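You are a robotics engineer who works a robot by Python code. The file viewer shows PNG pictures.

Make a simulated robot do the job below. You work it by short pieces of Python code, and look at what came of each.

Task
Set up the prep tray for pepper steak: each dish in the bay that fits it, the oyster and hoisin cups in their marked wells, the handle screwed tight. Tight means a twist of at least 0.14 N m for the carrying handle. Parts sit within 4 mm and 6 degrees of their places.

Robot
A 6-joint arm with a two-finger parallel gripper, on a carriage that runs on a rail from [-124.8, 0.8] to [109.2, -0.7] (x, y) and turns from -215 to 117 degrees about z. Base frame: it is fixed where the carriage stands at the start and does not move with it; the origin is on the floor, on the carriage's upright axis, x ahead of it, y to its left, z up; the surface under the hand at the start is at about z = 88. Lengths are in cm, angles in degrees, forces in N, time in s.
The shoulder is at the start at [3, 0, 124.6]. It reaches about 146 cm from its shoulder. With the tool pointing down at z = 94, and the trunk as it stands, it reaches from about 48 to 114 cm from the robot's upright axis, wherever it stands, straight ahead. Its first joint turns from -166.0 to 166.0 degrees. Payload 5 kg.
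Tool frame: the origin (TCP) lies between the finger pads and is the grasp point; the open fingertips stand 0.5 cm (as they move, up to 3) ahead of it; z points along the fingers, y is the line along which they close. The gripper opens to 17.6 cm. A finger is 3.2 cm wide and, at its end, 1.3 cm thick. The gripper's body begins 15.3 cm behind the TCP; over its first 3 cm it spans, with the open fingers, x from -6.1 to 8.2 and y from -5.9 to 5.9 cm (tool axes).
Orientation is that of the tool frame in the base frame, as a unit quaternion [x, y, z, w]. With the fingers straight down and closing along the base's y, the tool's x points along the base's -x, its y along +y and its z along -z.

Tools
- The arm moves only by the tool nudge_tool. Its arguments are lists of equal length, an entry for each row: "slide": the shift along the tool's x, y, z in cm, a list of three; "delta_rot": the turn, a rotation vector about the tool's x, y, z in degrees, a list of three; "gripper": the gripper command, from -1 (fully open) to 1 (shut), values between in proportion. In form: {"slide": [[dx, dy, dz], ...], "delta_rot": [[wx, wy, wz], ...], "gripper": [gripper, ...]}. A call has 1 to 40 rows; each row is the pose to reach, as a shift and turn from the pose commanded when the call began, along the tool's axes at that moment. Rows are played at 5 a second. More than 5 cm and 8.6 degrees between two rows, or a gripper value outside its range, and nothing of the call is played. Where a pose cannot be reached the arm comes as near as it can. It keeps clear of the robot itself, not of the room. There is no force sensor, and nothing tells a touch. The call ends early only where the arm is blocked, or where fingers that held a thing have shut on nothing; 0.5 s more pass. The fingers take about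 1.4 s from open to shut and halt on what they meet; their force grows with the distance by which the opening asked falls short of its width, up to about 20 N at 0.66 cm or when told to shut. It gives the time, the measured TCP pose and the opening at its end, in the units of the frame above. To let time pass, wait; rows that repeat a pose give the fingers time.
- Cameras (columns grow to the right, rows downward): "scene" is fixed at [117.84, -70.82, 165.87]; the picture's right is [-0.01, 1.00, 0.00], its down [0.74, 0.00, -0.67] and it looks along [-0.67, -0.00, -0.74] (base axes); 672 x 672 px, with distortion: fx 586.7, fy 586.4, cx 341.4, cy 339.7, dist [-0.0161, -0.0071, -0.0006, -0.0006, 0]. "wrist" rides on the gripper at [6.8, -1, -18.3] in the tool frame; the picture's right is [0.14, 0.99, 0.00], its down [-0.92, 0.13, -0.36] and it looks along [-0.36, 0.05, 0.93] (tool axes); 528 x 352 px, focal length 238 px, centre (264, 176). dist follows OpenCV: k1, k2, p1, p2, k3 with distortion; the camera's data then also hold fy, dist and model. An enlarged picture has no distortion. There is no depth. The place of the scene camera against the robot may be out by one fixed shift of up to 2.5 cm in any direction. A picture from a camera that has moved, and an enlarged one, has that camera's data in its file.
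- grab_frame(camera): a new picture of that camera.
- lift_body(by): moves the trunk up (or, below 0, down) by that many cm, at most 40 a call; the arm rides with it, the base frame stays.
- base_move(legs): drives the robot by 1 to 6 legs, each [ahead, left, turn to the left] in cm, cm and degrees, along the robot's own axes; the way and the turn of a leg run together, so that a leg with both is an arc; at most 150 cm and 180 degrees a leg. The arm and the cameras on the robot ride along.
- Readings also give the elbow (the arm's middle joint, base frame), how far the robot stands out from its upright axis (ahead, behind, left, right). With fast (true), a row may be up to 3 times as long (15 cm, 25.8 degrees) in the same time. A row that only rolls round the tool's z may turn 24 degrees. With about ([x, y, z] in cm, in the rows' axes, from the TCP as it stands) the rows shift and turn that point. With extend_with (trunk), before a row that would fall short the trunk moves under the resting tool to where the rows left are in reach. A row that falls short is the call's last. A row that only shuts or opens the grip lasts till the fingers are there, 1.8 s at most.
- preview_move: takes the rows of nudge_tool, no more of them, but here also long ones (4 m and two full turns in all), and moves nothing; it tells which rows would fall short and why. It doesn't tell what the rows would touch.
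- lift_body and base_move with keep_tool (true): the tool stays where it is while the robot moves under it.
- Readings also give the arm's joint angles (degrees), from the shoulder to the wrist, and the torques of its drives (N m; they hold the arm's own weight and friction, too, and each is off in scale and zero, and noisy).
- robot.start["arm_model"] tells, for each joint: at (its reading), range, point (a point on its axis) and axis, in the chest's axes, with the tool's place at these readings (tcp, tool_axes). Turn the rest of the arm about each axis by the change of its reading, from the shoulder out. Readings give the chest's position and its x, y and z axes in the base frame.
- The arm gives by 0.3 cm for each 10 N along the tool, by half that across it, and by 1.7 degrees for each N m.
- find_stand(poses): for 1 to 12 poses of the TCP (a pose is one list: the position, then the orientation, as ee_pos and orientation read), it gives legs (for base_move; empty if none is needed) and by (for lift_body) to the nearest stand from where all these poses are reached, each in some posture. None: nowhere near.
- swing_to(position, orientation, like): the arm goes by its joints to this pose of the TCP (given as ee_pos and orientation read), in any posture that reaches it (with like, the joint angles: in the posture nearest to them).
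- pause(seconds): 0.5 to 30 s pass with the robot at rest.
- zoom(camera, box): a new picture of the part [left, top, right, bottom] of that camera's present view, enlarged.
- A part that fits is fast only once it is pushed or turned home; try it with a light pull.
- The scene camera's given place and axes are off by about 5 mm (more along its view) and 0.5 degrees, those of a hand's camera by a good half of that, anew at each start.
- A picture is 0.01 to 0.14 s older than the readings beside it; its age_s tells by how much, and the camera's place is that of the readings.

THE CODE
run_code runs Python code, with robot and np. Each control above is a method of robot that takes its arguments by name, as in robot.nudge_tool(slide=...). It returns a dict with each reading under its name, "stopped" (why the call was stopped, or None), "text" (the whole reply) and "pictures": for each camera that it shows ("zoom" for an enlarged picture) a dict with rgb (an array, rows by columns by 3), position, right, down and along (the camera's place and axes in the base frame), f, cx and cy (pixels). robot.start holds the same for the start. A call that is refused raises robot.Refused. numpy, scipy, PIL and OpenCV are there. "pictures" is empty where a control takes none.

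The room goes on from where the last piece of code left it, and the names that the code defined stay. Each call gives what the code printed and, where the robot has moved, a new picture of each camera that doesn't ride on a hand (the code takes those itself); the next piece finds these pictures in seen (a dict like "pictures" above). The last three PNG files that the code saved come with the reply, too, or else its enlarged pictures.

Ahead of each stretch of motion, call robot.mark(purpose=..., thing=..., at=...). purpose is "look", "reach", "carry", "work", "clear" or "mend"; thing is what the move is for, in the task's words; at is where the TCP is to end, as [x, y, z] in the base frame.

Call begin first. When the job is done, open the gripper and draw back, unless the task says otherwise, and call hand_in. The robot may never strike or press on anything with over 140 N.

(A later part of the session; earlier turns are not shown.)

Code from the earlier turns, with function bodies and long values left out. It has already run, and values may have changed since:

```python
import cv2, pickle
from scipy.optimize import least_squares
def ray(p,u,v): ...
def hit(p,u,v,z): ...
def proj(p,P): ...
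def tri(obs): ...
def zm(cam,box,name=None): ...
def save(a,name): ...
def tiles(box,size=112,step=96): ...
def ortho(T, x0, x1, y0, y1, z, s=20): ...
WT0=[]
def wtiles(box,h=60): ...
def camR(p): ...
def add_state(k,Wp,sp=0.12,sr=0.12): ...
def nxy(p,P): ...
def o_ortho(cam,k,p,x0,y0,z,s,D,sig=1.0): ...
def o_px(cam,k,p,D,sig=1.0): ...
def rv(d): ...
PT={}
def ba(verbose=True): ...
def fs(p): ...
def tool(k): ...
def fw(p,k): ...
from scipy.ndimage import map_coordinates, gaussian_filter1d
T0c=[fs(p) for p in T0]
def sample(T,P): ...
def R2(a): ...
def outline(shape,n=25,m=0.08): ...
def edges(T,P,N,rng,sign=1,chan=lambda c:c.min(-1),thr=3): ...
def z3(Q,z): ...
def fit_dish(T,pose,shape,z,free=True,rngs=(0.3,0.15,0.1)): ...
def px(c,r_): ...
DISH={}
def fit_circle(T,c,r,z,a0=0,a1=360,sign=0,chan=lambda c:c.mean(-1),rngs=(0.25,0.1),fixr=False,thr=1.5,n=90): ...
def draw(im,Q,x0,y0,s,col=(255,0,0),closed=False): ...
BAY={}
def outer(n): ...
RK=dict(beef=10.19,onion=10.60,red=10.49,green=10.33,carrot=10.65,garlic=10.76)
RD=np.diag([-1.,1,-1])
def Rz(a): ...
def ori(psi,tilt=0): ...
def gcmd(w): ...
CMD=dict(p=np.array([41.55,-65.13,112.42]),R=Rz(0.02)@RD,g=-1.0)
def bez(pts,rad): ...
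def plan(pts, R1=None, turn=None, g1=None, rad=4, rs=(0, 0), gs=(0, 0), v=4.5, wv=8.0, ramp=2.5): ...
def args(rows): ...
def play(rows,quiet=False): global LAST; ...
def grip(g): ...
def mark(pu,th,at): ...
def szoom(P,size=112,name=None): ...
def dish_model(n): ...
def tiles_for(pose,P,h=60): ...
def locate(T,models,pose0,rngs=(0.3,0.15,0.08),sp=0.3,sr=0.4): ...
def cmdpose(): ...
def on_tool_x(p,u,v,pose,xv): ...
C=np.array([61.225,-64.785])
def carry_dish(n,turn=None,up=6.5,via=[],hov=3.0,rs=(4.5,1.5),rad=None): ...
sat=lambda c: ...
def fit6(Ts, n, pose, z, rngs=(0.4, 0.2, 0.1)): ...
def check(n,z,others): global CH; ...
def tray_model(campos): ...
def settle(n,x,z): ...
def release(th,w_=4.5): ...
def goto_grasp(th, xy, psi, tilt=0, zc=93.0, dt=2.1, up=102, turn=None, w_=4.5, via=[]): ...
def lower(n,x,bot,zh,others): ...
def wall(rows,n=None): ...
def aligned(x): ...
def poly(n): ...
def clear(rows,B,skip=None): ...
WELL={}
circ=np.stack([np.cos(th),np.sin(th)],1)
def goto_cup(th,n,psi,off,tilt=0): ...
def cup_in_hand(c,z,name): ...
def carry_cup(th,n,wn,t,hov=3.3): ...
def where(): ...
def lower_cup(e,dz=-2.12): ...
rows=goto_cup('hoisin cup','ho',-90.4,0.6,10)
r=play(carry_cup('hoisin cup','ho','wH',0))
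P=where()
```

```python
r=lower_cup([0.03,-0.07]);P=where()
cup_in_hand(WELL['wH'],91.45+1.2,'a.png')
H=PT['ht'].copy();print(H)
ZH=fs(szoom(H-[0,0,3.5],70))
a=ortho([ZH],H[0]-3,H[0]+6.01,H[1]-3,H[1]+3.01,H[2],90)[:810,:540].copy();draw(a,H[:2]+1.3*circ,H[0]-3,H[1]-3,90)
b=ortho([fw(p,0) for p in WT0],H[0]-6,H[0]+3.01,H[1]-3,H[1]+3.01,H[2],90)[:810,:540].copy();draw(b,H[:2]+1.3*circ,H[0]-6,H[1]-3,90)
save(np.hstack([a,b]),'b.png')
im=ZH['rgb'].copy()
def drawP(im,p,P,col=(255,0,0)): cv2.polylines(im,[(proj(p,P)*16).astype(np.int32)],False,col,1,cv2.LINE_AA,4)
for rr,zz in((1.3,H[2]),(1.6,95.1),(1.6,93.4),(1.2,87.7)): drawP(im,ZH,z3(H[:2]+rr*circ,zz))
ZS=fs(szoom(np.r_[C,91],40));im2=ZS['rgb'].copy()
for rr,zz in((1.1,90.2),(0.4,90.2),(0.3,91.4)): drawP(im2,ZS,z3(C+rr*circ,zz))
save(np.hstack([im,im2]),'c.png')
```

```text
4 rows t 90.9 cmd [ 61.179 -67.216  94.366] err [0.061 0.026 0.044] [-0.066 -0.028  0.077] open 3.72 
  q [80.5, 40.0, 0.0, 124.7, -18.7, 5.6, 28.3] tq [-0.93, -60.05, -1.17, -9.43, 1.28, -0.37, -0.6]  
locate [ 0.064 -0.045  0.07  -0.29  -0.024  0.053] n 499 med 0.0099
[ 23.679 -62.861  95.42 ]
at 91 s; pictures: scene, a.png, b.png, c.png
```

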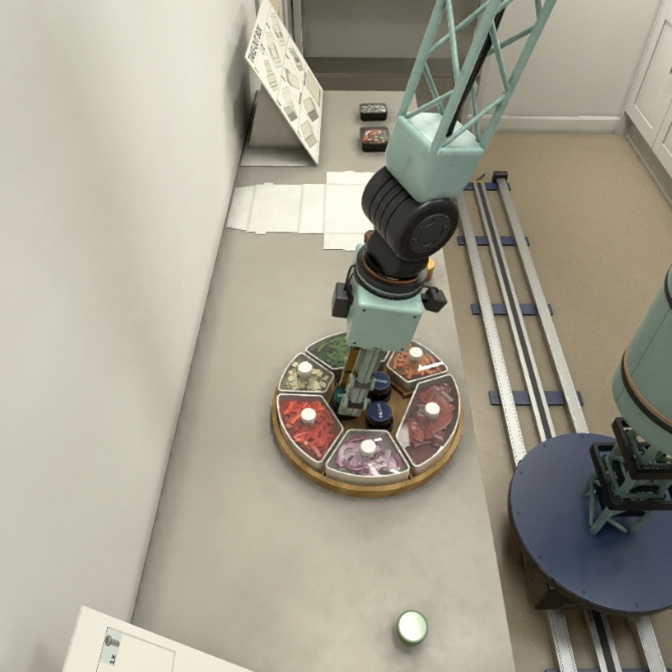

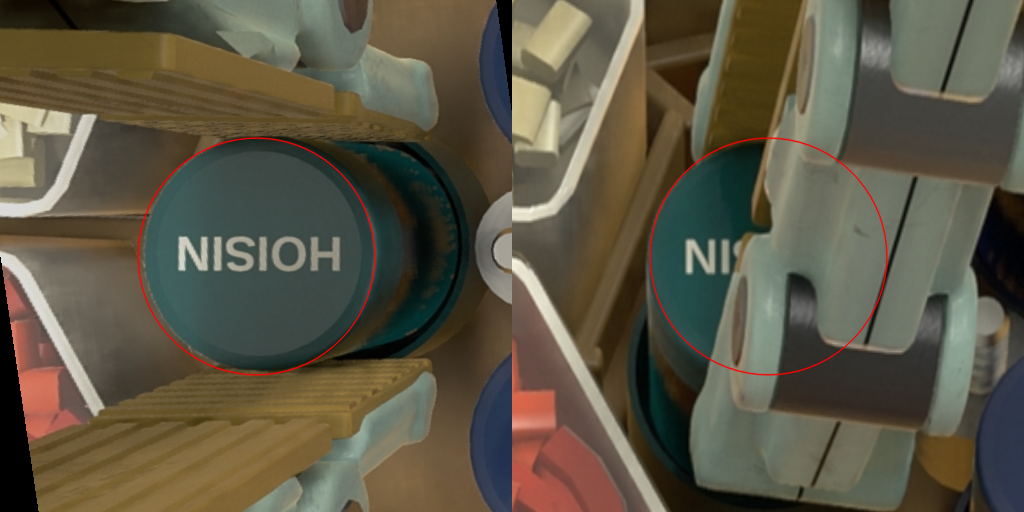

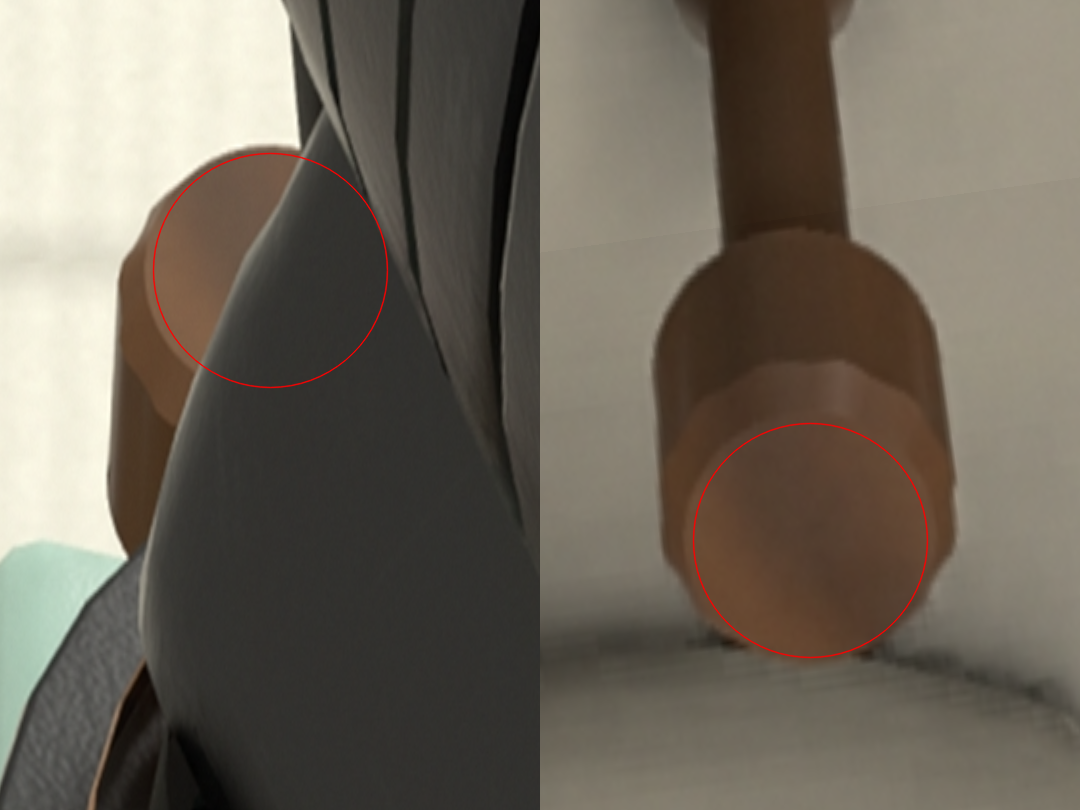

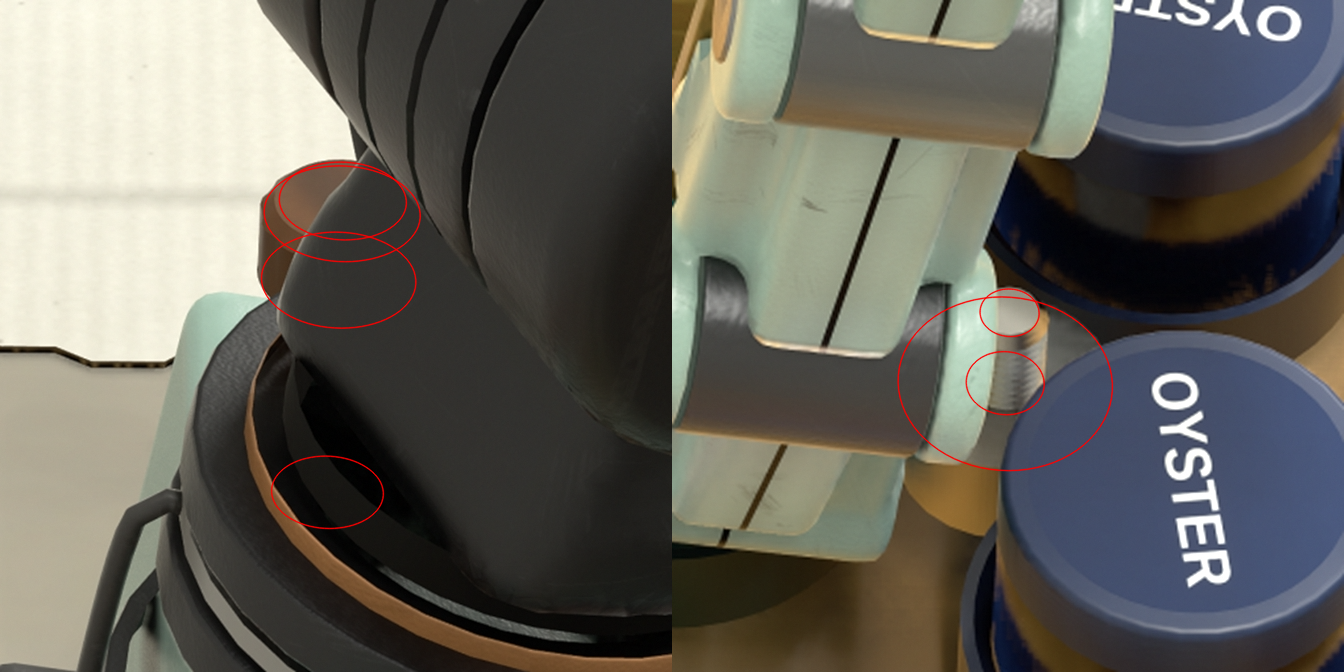

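```python
a=ortho(T0c,H[0]-3,H[0]+6.01,H[1]-3,H[1]+3.01,95.15,90)[:810,:540].copy()
b=ortho([fw(p,0) for p in WT0],H[0]-6,H[0]+3.01,H[1]-3,H[1]+3.01,95.15,90)[:810,:540].copy()
a=np.clip(a*1.8,0,255).astype(np.uint8);b=np.clip(b*2.2,0,255).astype(np.uint8)
for im,x0 in((a,H[0]-3),(b,H[0]-6)):
    for t in range(0,360,30): e=R2(t)[:,0];draw(im,np.array([H[:2]+1.8*e,H[:2]+2.2*e]),x0,H[1]-3,90,(0,255,255))
save(np.hstack([a,b]),'b.png')
p=max(T0c,key=lambda p:-np.abs(proj(p,H-[0,0,4])-336).max());im=p['rgb'].copy()
for rr,zz in((1.38,H[2]),(1.65,93.4),(1.2,87.7)): drawP(im,p,z3(H[:2]+rr*circ,zz))
save(im,'c.png')
print([robot.pause.__doc__])
```

```text
[None]
at 91 s; pictures: b.png, c.png
```

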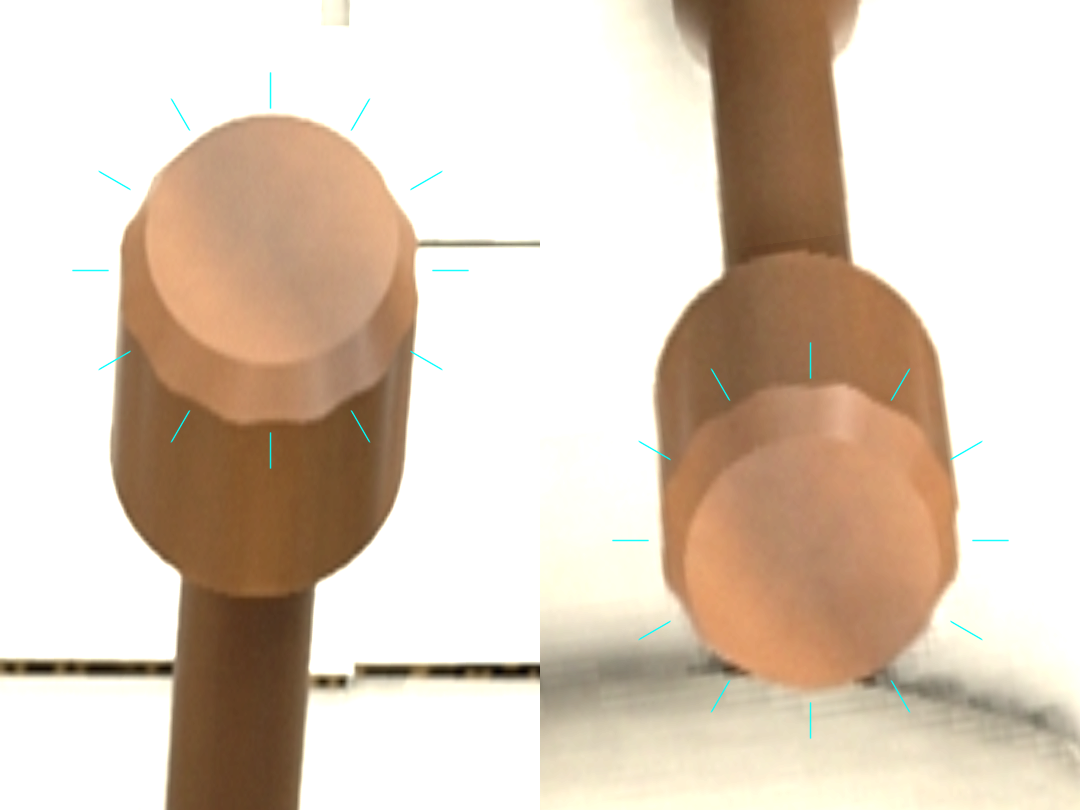

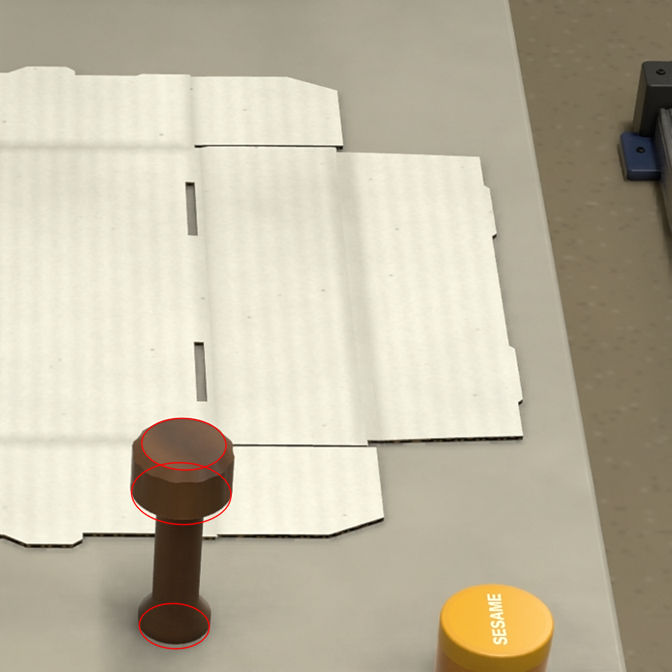

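```python
H=np.array([23.69,-62.87,95.42])
release('hoisin cup',4.6)
rows=goto_grasp('carrying handle',H[:2]+[0,0.04],0.5,0,zc=94.0,dt=2.05,up=103,w_=6.0)
print(robot.preview_move(**args(rows))['text'])
r=play(rows)
def handle_view(c,ztop,name,pose=None):
    Z=zm('wrist',[204,130,324,210]);Zs=fs(szoom(np.r_[c,ztop-3],90));ims=[]
    for T in([fw(Z,pose or cmdpose())],[Zs]):
        im=ortho(T,c[0]-3,c[0]+3.01,c[1]-3,c[1]+3.01,ztop,56)[:336,:336].copy();im=np.clip(im*1.5,0,255).astype(np.uint8);draw(im,c+1.38*circ,c[0]-3,c[1]-3,56,(0,255,255));ims.append(im)
    save(np.hstack([np.vstack(ims),Zs['rgb']]),name);return Z,Zs
HV0=handle_view(H[:2],H[2],'a.png')
```

```text
every row is in reach
18 rows t 95.9 cmd [ 23.69 -62.83  96.05] err [ 0.12 -0.06 -0.03] [0.115 0.    0.302] open 3.37 
  q [113.7, 40.7, 0.0, 116.3, -0.2, 23.1, -114.1] tq [-1.43, -63.54, -0.12, -11.97, 0.11, -0.02, 0.19]
at 96 s; pictures: scene, a.png
```

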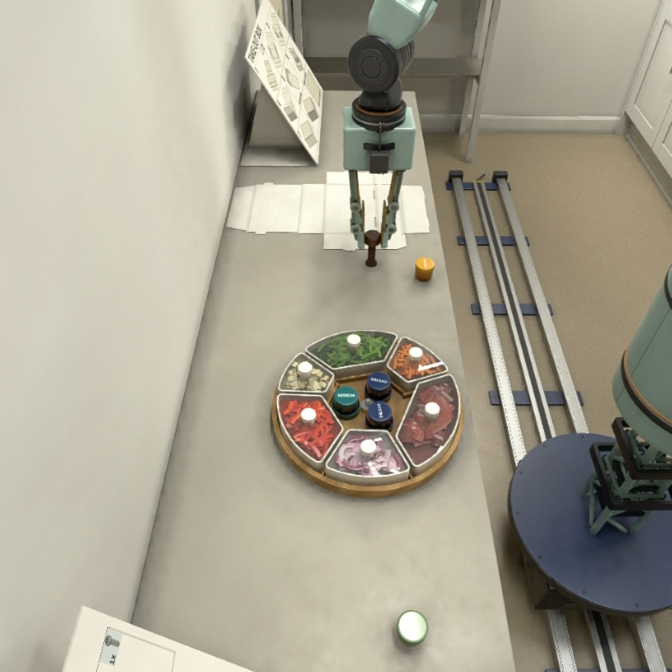

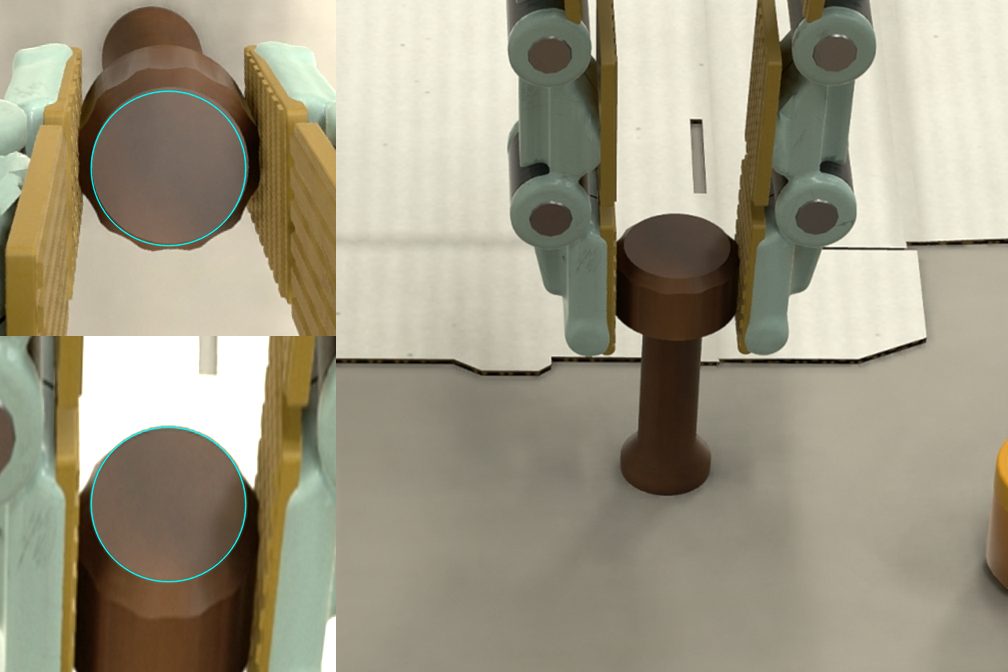

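```python
print(robot.grab_frame(camera='scene').keys())
TB=[fs(szoom(np.r_[C+[dx,dy],92])) for dx in(-9,0,9) for dy in(-9,0,9)]
for n in DISH:
    p_,_,k,e=fit_dish(TB,DISH[n]['pose'],DISH[n]['shape'],92.68,False);kn=p_[:2]+R2(p_[2])@[RK[n],0]
    print(n,kn-(C+R2(BAY[n])@[RK[n],0]),round(p_[2]-BAY[n],2),k,round(e,4));DISH[n].update(pose=p_,z=92.68,knob=kn)
ZS=fs(szoom(np.r_[C,91],40));im=ortho([ZS],C[0]-1.5,C[0]+2.51,C[1]-2,C[1]+2.01,91.4,150).copy();draw(im,C+0.3*circ,C[0]-1.5,C[1]-2,150);save(im,'c.png')
p0=CMD['p'].copy();HZ=p0[2];xy=C+[-0.02,0.04]
mark('carry','carrying handle',np.r_[xy,HZ+3.2])
rows=plan([p0+[0,0,9.5],np.r_[xy,HZ+9.5],np.r_[xy,HZ+4.2]],ori(86),rad=[(8,12),(5,3)],rs=(3,4),v=4,ramp=3)
assert clear(rows,z3(H[:2]+1.2*circ,87.7))>1
print(robot.preview_move(**args(rows))['text'])
r=play(rows);P=where()
HV1=handle_view(C,H[2]+4.2,'a.png',P)
```

```text
dict_keys(['stopped', 'text', 'taken', 'pictures'])
beef [ 0.03  -0.053] 0.16 122 0.0003
onion [ 0.03  -0.008] 0.08 122 0.0002
red [-0.018  0.02 ] -0.1 125 0.0002
green [ 0.106 -0.041] -0.2 125 0.0017
carrot [ 0.051 -0.031] -0.09 122 0.0005
garlic [ 0.035 -0.059] -0.01 125 0.0018
clearance [9.0, 9.0, 9.0, 9.0, 9.0, 9.0, 7.5, 4.5, 4.3, 2.6, 2.4, 2.4, 4.2, 4.9, 5.1, 5.1]
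every row is in reach
16 rows t 99.6 cmd [ 61.205 -64.745 100.25 ] err [-0.005  0.055  0.   ] [ 0.156 -0.168  0.112] open 3.37 
  q [81.1, 36.0, 0.0, 119.7, 0.3, 24.4, -167.4] tq [-1.09, -58.67, -0.96, -13.07, -0.12, -0.14, -0.01]  
locate [ 0.006 -0.027 -0.067  0.156 -0.132  0.046] n 624 med 0.0005
at 100 s; pictures: scene, c.png, a.png
```

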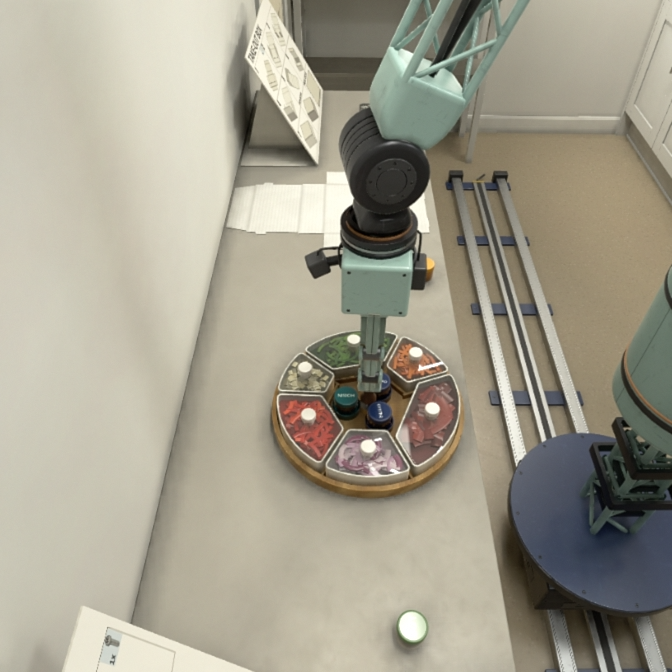

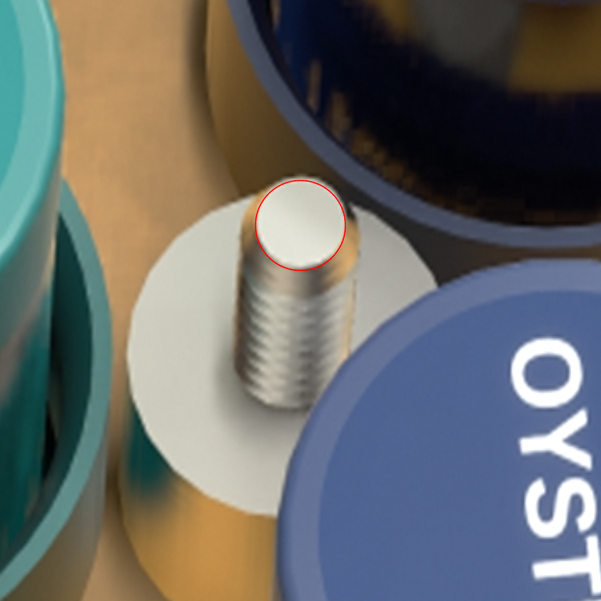

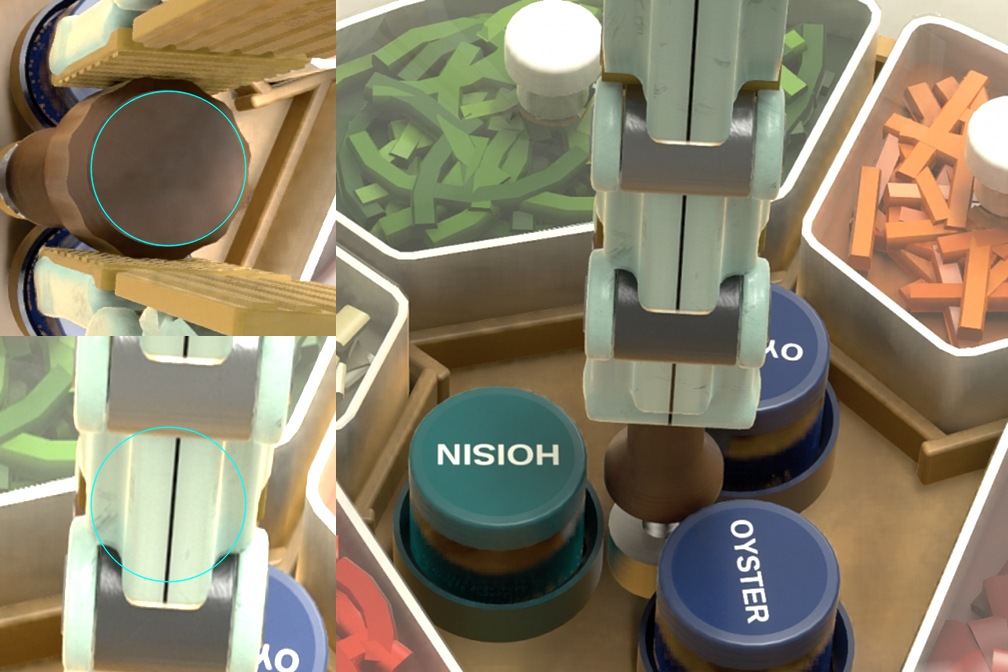

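```python
r=play(plan([np.r_[C+[0,0.02],HZ+3.1]],v=0.5,ramp=1.5));P=where();print('lift',P[0][2]-HZ)
HV2=handle_view(C,H[2]+P[0][2]-HZ,'a.png',P)
```

```text
4 rows t 100.6 cmd [ 61.225 -64.765  99.15 ] err [ 0.045  0.145 -0.02 ] [ 0.162 -0.006  0.112] open 3.37 
  q [81.1, 36.8, 0.0, 119.9, 0.1, 23.4, -167.2] tq [-1.56, -59.38, -0.77, -11.26, -0.01, 0.12, 0.16]  
locate [-0.01  -0.042  0.038  0.118 -0.07   0.025] n 612 med 0.0009
lift 3.1382173889536062
at 101 s; pictures: scene, a.png
```

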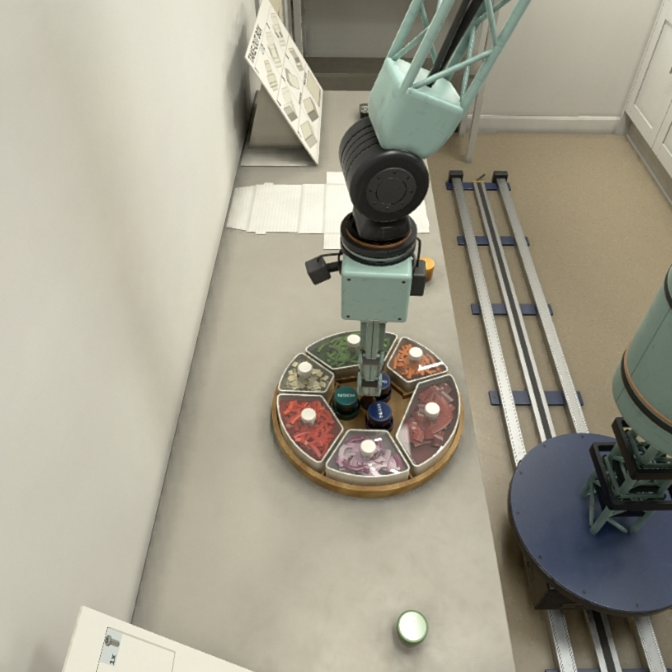

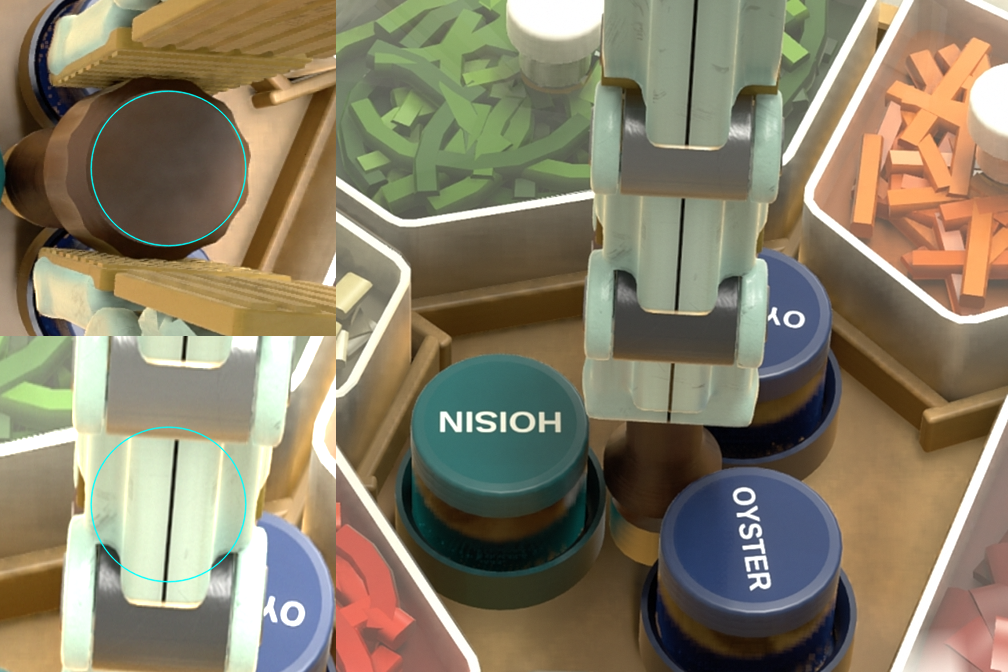

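```python
mark('work','carrying handle',np.r_[C,HZ+2.5])
r=play(plan([np.r_[C+[0,0.02],HZ+2.8]],v=0.5,ramp=1));P=where();print('lift',P[0][2]-HZ)
HV3=handle_view(C,H[2]+P[0][2]-HZ,'a.png',P)
def foot(name):
    Z=fs(szoom(np.r_[C,90.6],36));im=np.clip(255*(Z['rgb']/255.)**0.6,0,255).astype(np.uint8);save(im,name);return Z
FT3=foot('b.png')
```

```text
2 rows t 101.1 cmd [ 61.225 -64.765  98.85 ] err [0.075 0.205 0.06 ] [0.    0.    0.112] open 3.37 
  q [81.1, 37.0, 0.0, 120.0, 0.0, 23.0, -167.1] tq [-0.69, -58.49, -1.03, -13.69, 0.07, -0.19, 0.08]  
locate [ 0.014  0.004  0.012  0.111 -0.026  0.038] n 608 med 0.0006
lift 2.8117300257017916
at 101 s; pictures: scene, a.png, b.png
```

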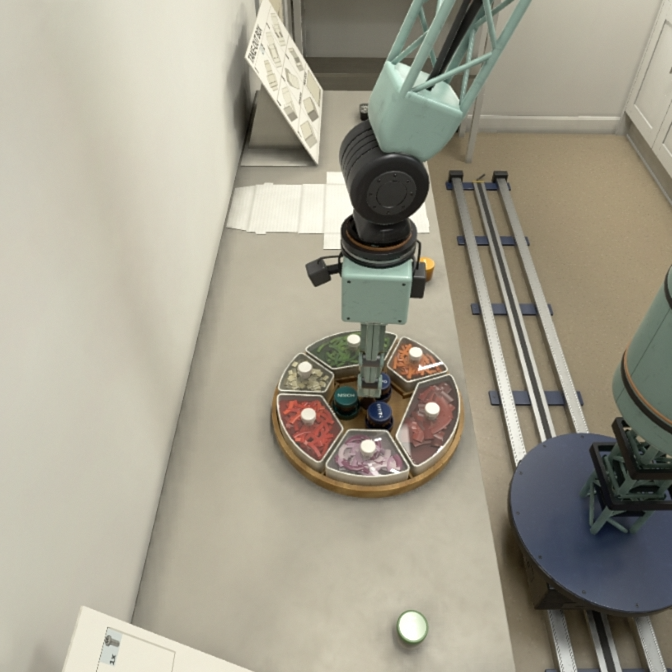

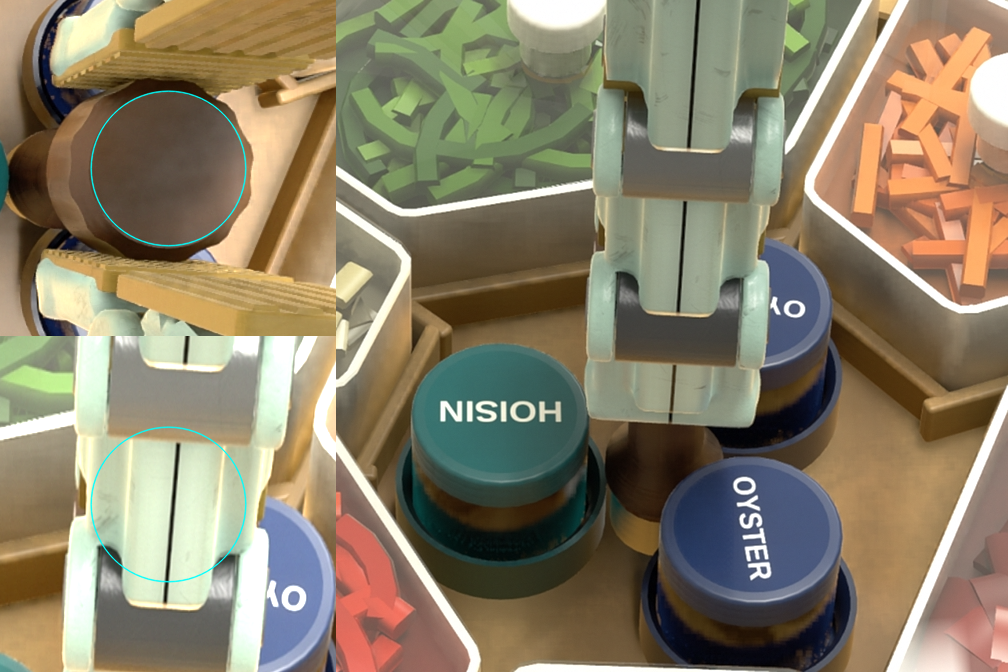

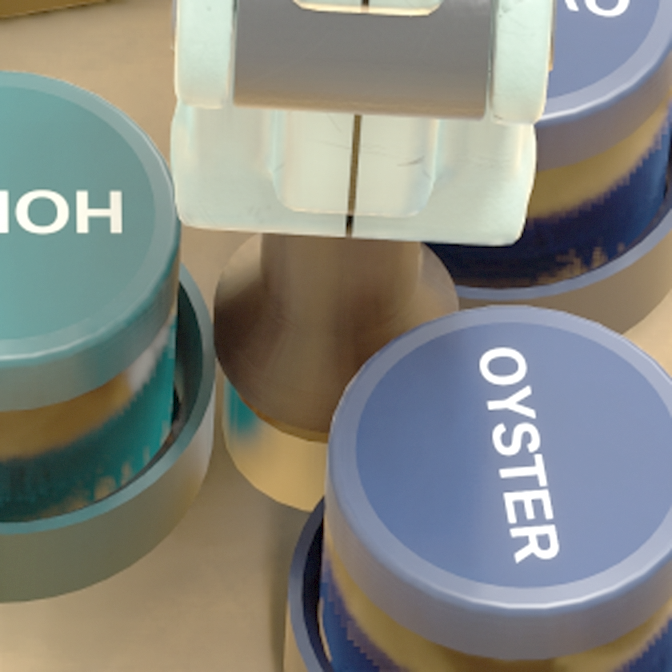

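```python
r=play(plan([np.r_[C+[0,0.01],HZ+2.5]],v=0.5,ramp=1));P=where();print('lift',P[0][2]-HZ)
HV4=handle_view(C,H[2]+P[0][2]-HZ,'a.png',P)
FT4=foot('b.png')
```

```text
2 rows t 101.7 cmd [ 61.225 -64.775  98.55 ] err [0.065 0.195 0.36 ] [ 0.324 -0.011  0.112] open 3.37 
  q [81.1, 37.1, 0.0, 119.9, 0.1, 23.2, -167.2] tq [0.75, -54.33, -1.19, -12.05, 0.02, -1.11, 0.13]  
locate [ 0.012  0.01   0.309  0.152 -0.045  0.042] n 610 med 0.0006
lift 2.8093388770675034
at 102 s; pictures: scene, a.png, b.png
```

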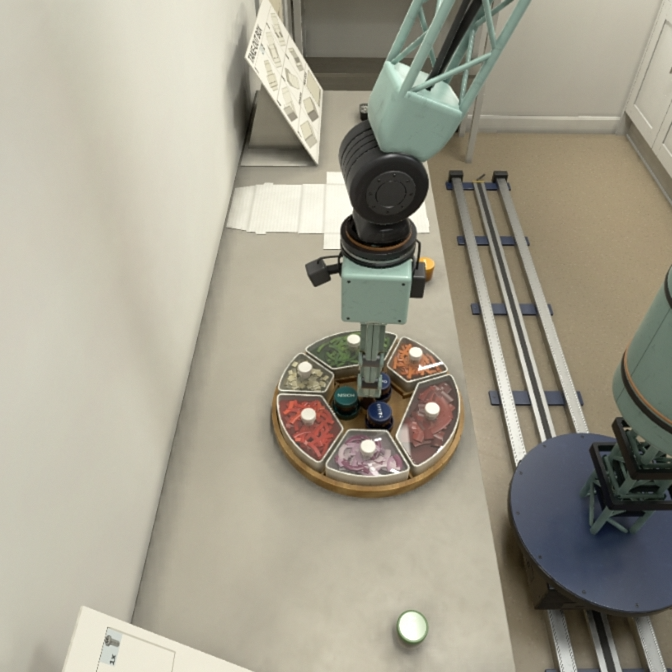

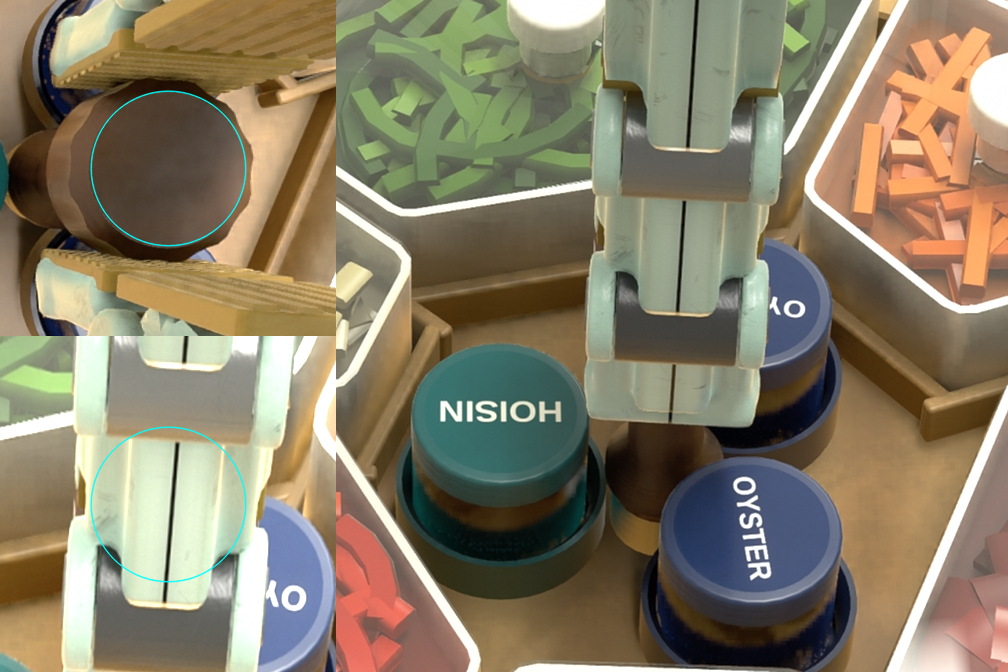

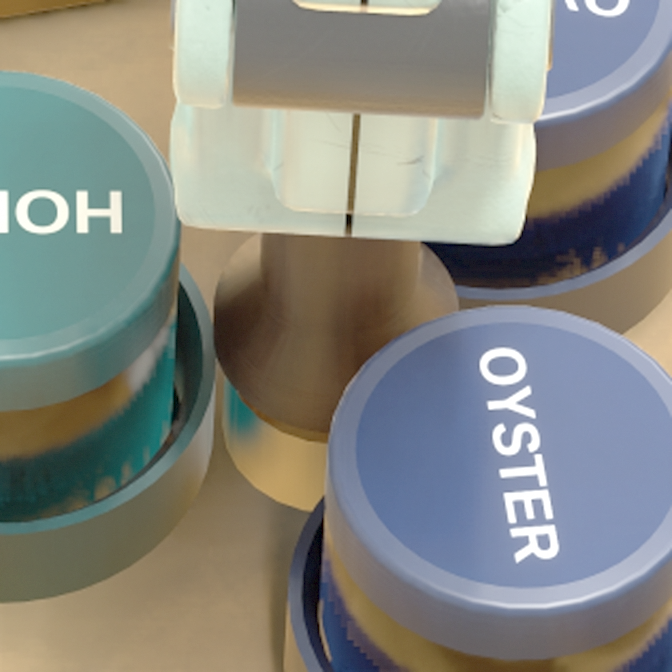

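```python
def twist(deg,lift=None,step=20):
    n=int(np.ceil(abs(deg)/step));p0=CMD['p'].copy();R0=CMD['R'].copy();dz=0 if lift is None else HZ+lift-p0[2]
    if n>3: w_=np.r_[0.5,np.ones(n-1),0.5];fr=np.cumsum(w_)/w_.sum()
    else: fr=np.arange(1,n+1)/n
    return [(p0+[0,0,dz*f],Rz(-deg*f)@R0,CMD['g']) for f in fr]
def tray_turn():
    TB=[fs(szoom(np.r_[C+[dx,dy],92])) for dx,dy in((9,0),(5,9),(5,-9),(-4,-9))];o=[]
    for n in('onion','beef','red','garlic'):
        p_,_,k,e=fit_dish(TB,DISH[n]['pose'],DISH[n]['shape'],92.68,False);o.append(p_-DISH[n]['pose'])
    print('tray moved',np.median(o,0));return np.median(o,0)
def status():
    P=where();print('lift',round(P[0][2]-HZ,3));t=tray_turn();handle_view(C,H[2]+P[0][2]-HZ,'a.png',P);foot('b.png');return P,t
r=play(twist(176,2.56));P,t=status()
```

```text
10 rows t 104.3 cmd [ 61.225 -64.775  98.61 ] err [0.095 0.075 0.19 ] [ 0.081  0.081 -0.   ] open 3.37 
  q [81.0, 37.1, 0.0, 119.9, -0.1, 23.0, 9.1] tq [-2.99, -57.27, -0.41, -11.66, 0.48, -0.25, -0.1]  
locate [ 0.05  -0.05   0.178 -0.035 -0.002  0.146] n 562 med 0.0002
lift 2.738
tray moved [-0.015 -0.011 -0.008]
at 104 s; pictures: scene, a.png, b.png
```

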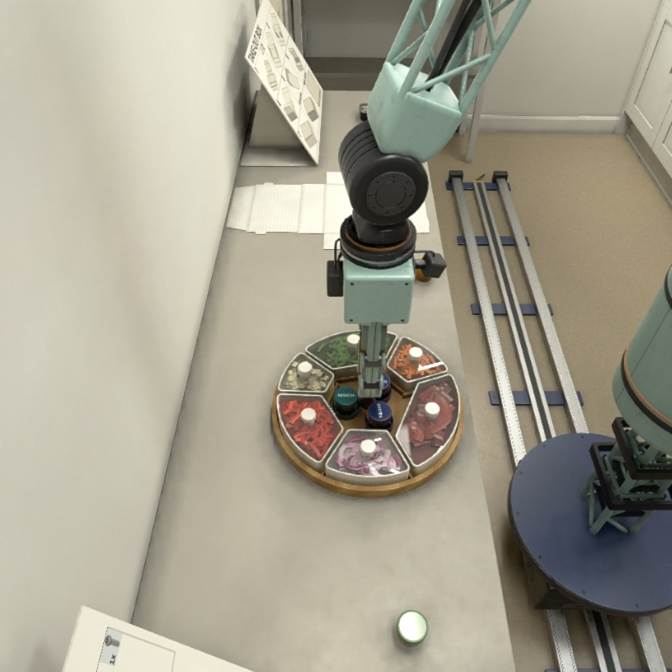

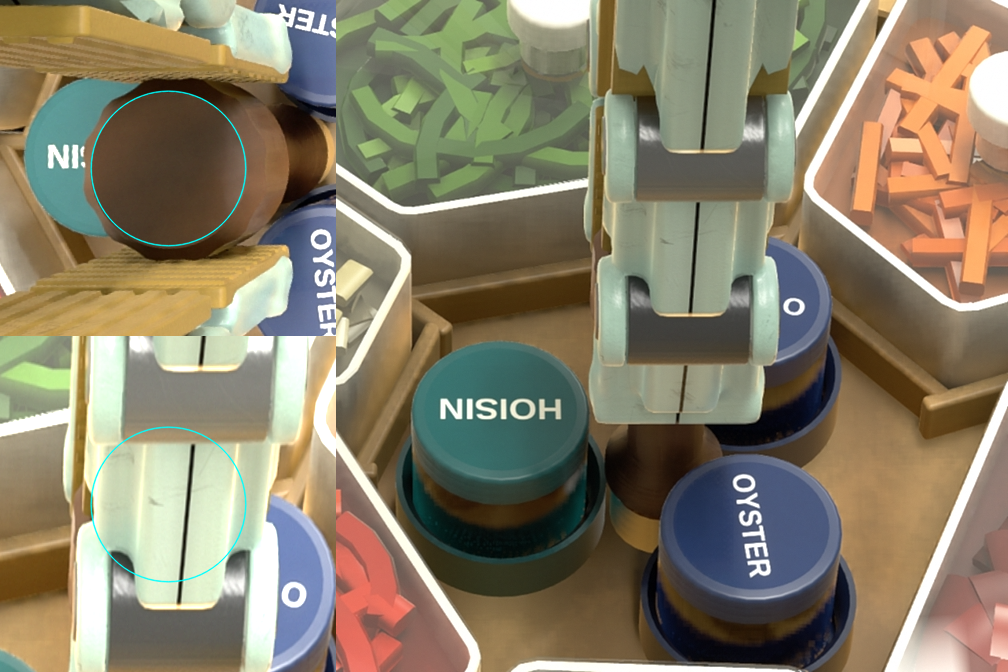

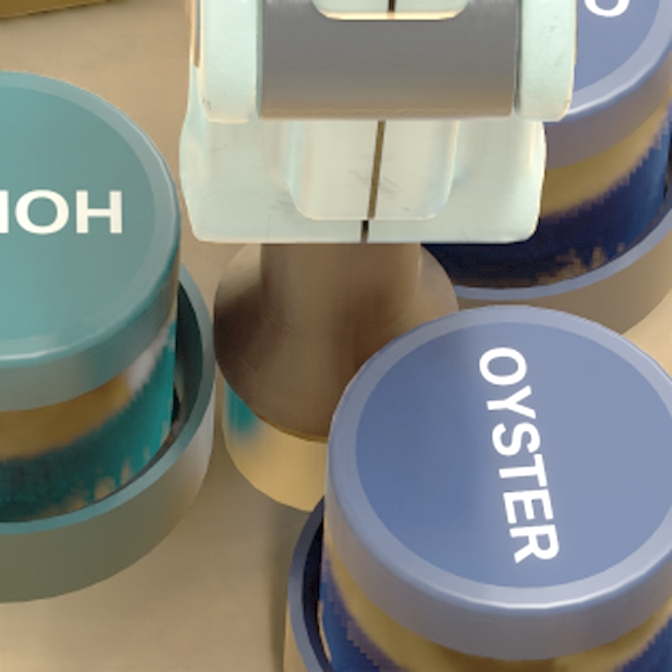

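```python
r=play(twist(154,2.56));P,t=status()
```

```text
9 rows t 106.6 cmd [ 61.225 -64.775  98.61 ] err [0.055 0.085 0.23 ] [0.158 0.036 0.244] open 3.37 
  q [81.1, 37.2, 0.0, 119.8, -0.1, 23.2, 162.9] tq [-1.27, -56.88, -0.82, -13.58, 0.11, -1.28, 0.06]  
locate [ 0.012 -0.007  0.125  0.219  0.125  0.315] n 608 med 0.0006
lift 2.685
tray moved [-0.014 -0.012 -0.001]
at 107 s; pictures: scene, a.png, b.png
```

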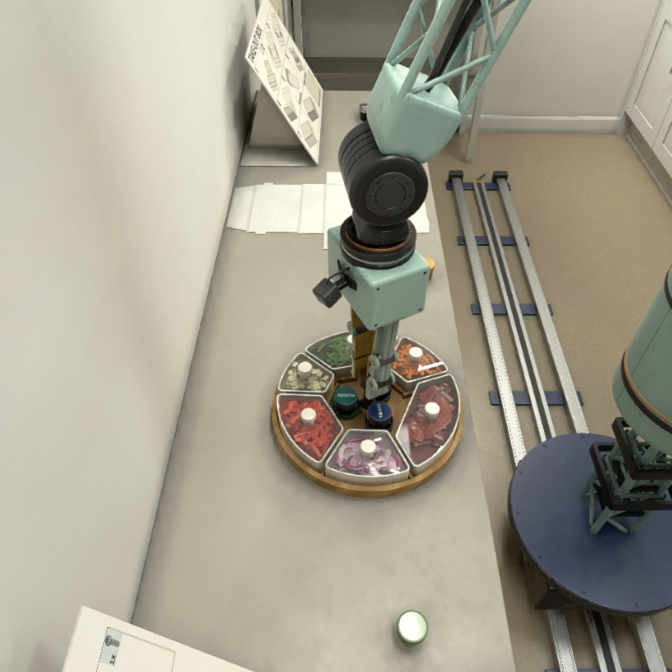

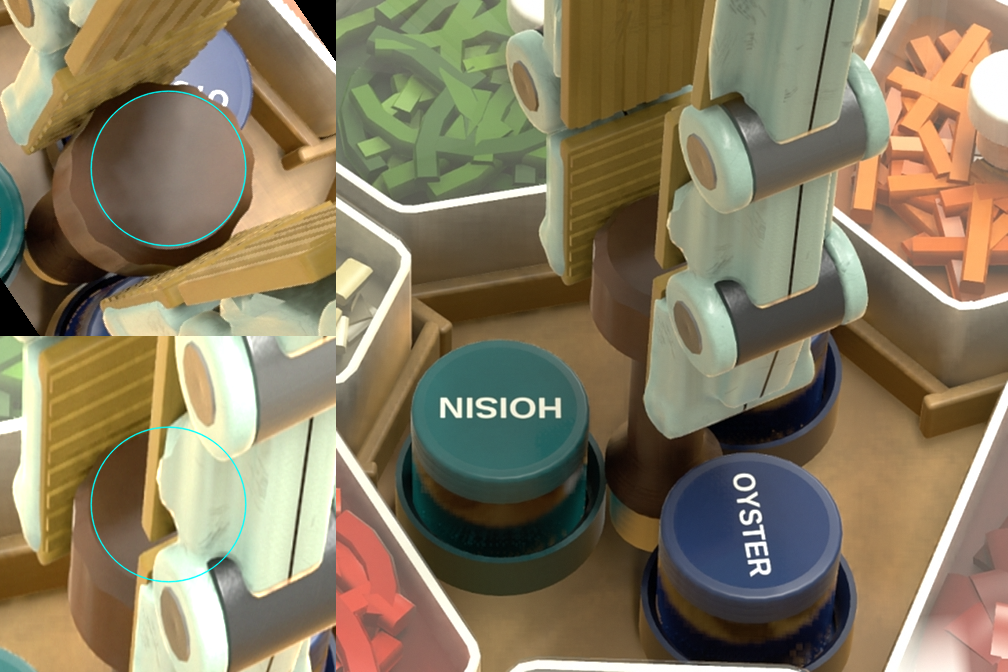

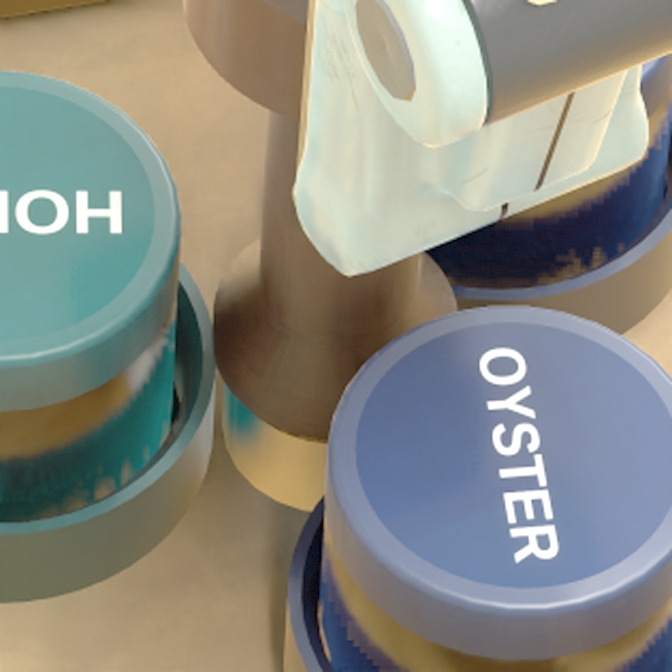

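```python
ID=(np.zeros(3),RD.copy())
def head(Z=None):
    Z=Z or zm('wrist',[204,130,324,210]);T=[fw(Z,ID)]
    z=H[2]-HZ-0.3+HOFF;th=np.radians(np.linspace(-62,62,125));N=np.stack([np.cos(th),np.sin(th)],1)
    s=np.arange(1.42,1.9,0.01);I=sample(T,z3(N*0,z)[:,None]+s[None,:,None]*z3(N,0)[:,None])
    g=np.linalg.norm(gaussian_filter1d(I,1.5,axis=1,order=1),axis=2);rr=s[g.argmax(1)]
    A=np.stack([th*0+1,np.cos(th),np.sin(th),np.cos(12*th),np.sin(12*th)],1)
    c=least_squares(lambda c:A@c-rr,[1.65,0,0,0,0],loss='soft_l1',f_scale=0.01).x
    im=ortho(T,-3,3.01,-3,3.01,z,56)[:336,:336]
    return round(np.degrees(np.arctan2(c[4],c[3]))/12,2),round(np.hypot(c[3],c[4]),3),np.clip(255*(im/255.)**0.6,0,255).astype(np.uint8)
HOFF=0
print([head(h[0])[:2] for h in(HV0,HV1,HV4)],head()[:2])
def regrip(g):
    p,R=cmdpose();CMD['g']=gcmd(5.0);rows=[(p,R,gcmd(5.0))]+twist(-330,step=23);rows.append((rows[-1][0],rows[-1][1],g));return play(rows)
r=regrip(gcmd(2.95));HOFF=0.14
P=where();h0=head();print(h0[:2]);HS=[h0[2]]
for i in range(3):
    r=play(twist(110,CMD['p'][2]-HZ-0.04));P=where();h=head();HS.append(h[2]);print('phase',h[:2],'lift',P[0][2]-HZ);t=tray_turn()
    if abs((h[0]-h0[0]+15)%30-15)>1.5 or abs(t[2])>0.4 or r['joint torques'][-1]>0.4: break
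save(np.hstack(HS),'a.png');foot('b.png')
```

```text
[(np.float64(-14.52), np.float64(0.033)), (np.float64(-4.15), np.float64(0.026)), (np.float64(-14.95), np.float64(0.033))] (np.float64(14.94), np.float64(0.032))
18 rows t 111.8 cmd [ 61.225 -64.775  98.61 ] err [-0.015  0.055 -0.13 ] [-0.162  0.006  0.19 ] open 3.37 
  q [81.0, 37.3, 0.0, 120.1, -0.1, 22.6, -167.1] tq [-2.2, -59.69, -0.74, -11.6, 0.19, 0.15, 0.2]  
locate [ 0.017 -0.007 -0.076 -0.009  0.015  0.232] n 602 med 0.0005
(np.float64(-14.53), np.float64(0.034))
7 rows t 113.7 cmd [ 61.225 -64.775  98.57 ] err [-0.015  0.045 -0.13 ] [0.16  0.2   0.211] open 3.37 
  q [81.0, 37.4, 0.0, 120.0, -0.4, 22.8, -56.7] tq [-0.3, -60.09, -1.52, -10.75, -0.3, -0.25, 0.0]  
locate [ 0.04  -0.015 -0.077  0.085  0.063  0.187] n 603 med 0.0002
phase (np.float64(-13.77), np.float64(0.03)) lift 2.4425286504022807
tray moved [-0.014 -0.013  0.002]
7 rows t 115.6 cmd [ 61.225 -64.775  98.53 ] err [ 0.065  0.075 -0.09 ] [0.061 0.15  0.156] open 3.37 
  q [81.1, 37.4, 0.0, 120.0, -0.1, 22.8, 53.0] tq [-0.76, -59.68, -0.47, -12.44, 0.06, -0.37, -0.01]  
locate [ 0.038 -0.028 -0.078 -0.029  0.095  0.093] n 599 med 0.0004
phase (np.float64(-13.79), np.float64(0.042)) lift 2.4017560133483613
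tray moved [-0.013 -0.013 -0.005]
7 rows t 117.9 cmd [ 61.225 -64.775  98.49 ] err [ 0.055  0.075 -0.09 ] [ 0.413  0.012 -0.011] open 3.37 
  q [81.1, 37.4, 0.0, 119.9, 0.3, 22.9, 162.7] tq [-1.35, -61.14, -1.08, -12.62, -0.25, -0.23, 0.19]  
locate [ 0.008 -0.026 -0.069  0.263 -0.058 -0.063] n 607 med 0.0005
phase (np.float64(-14.56), np.float64(0.032)) lift 2.3708268595333664
tray moved [-0.013 -0.013 -0.007]
at 118 s; pictures: scene, a.png, b.png
```

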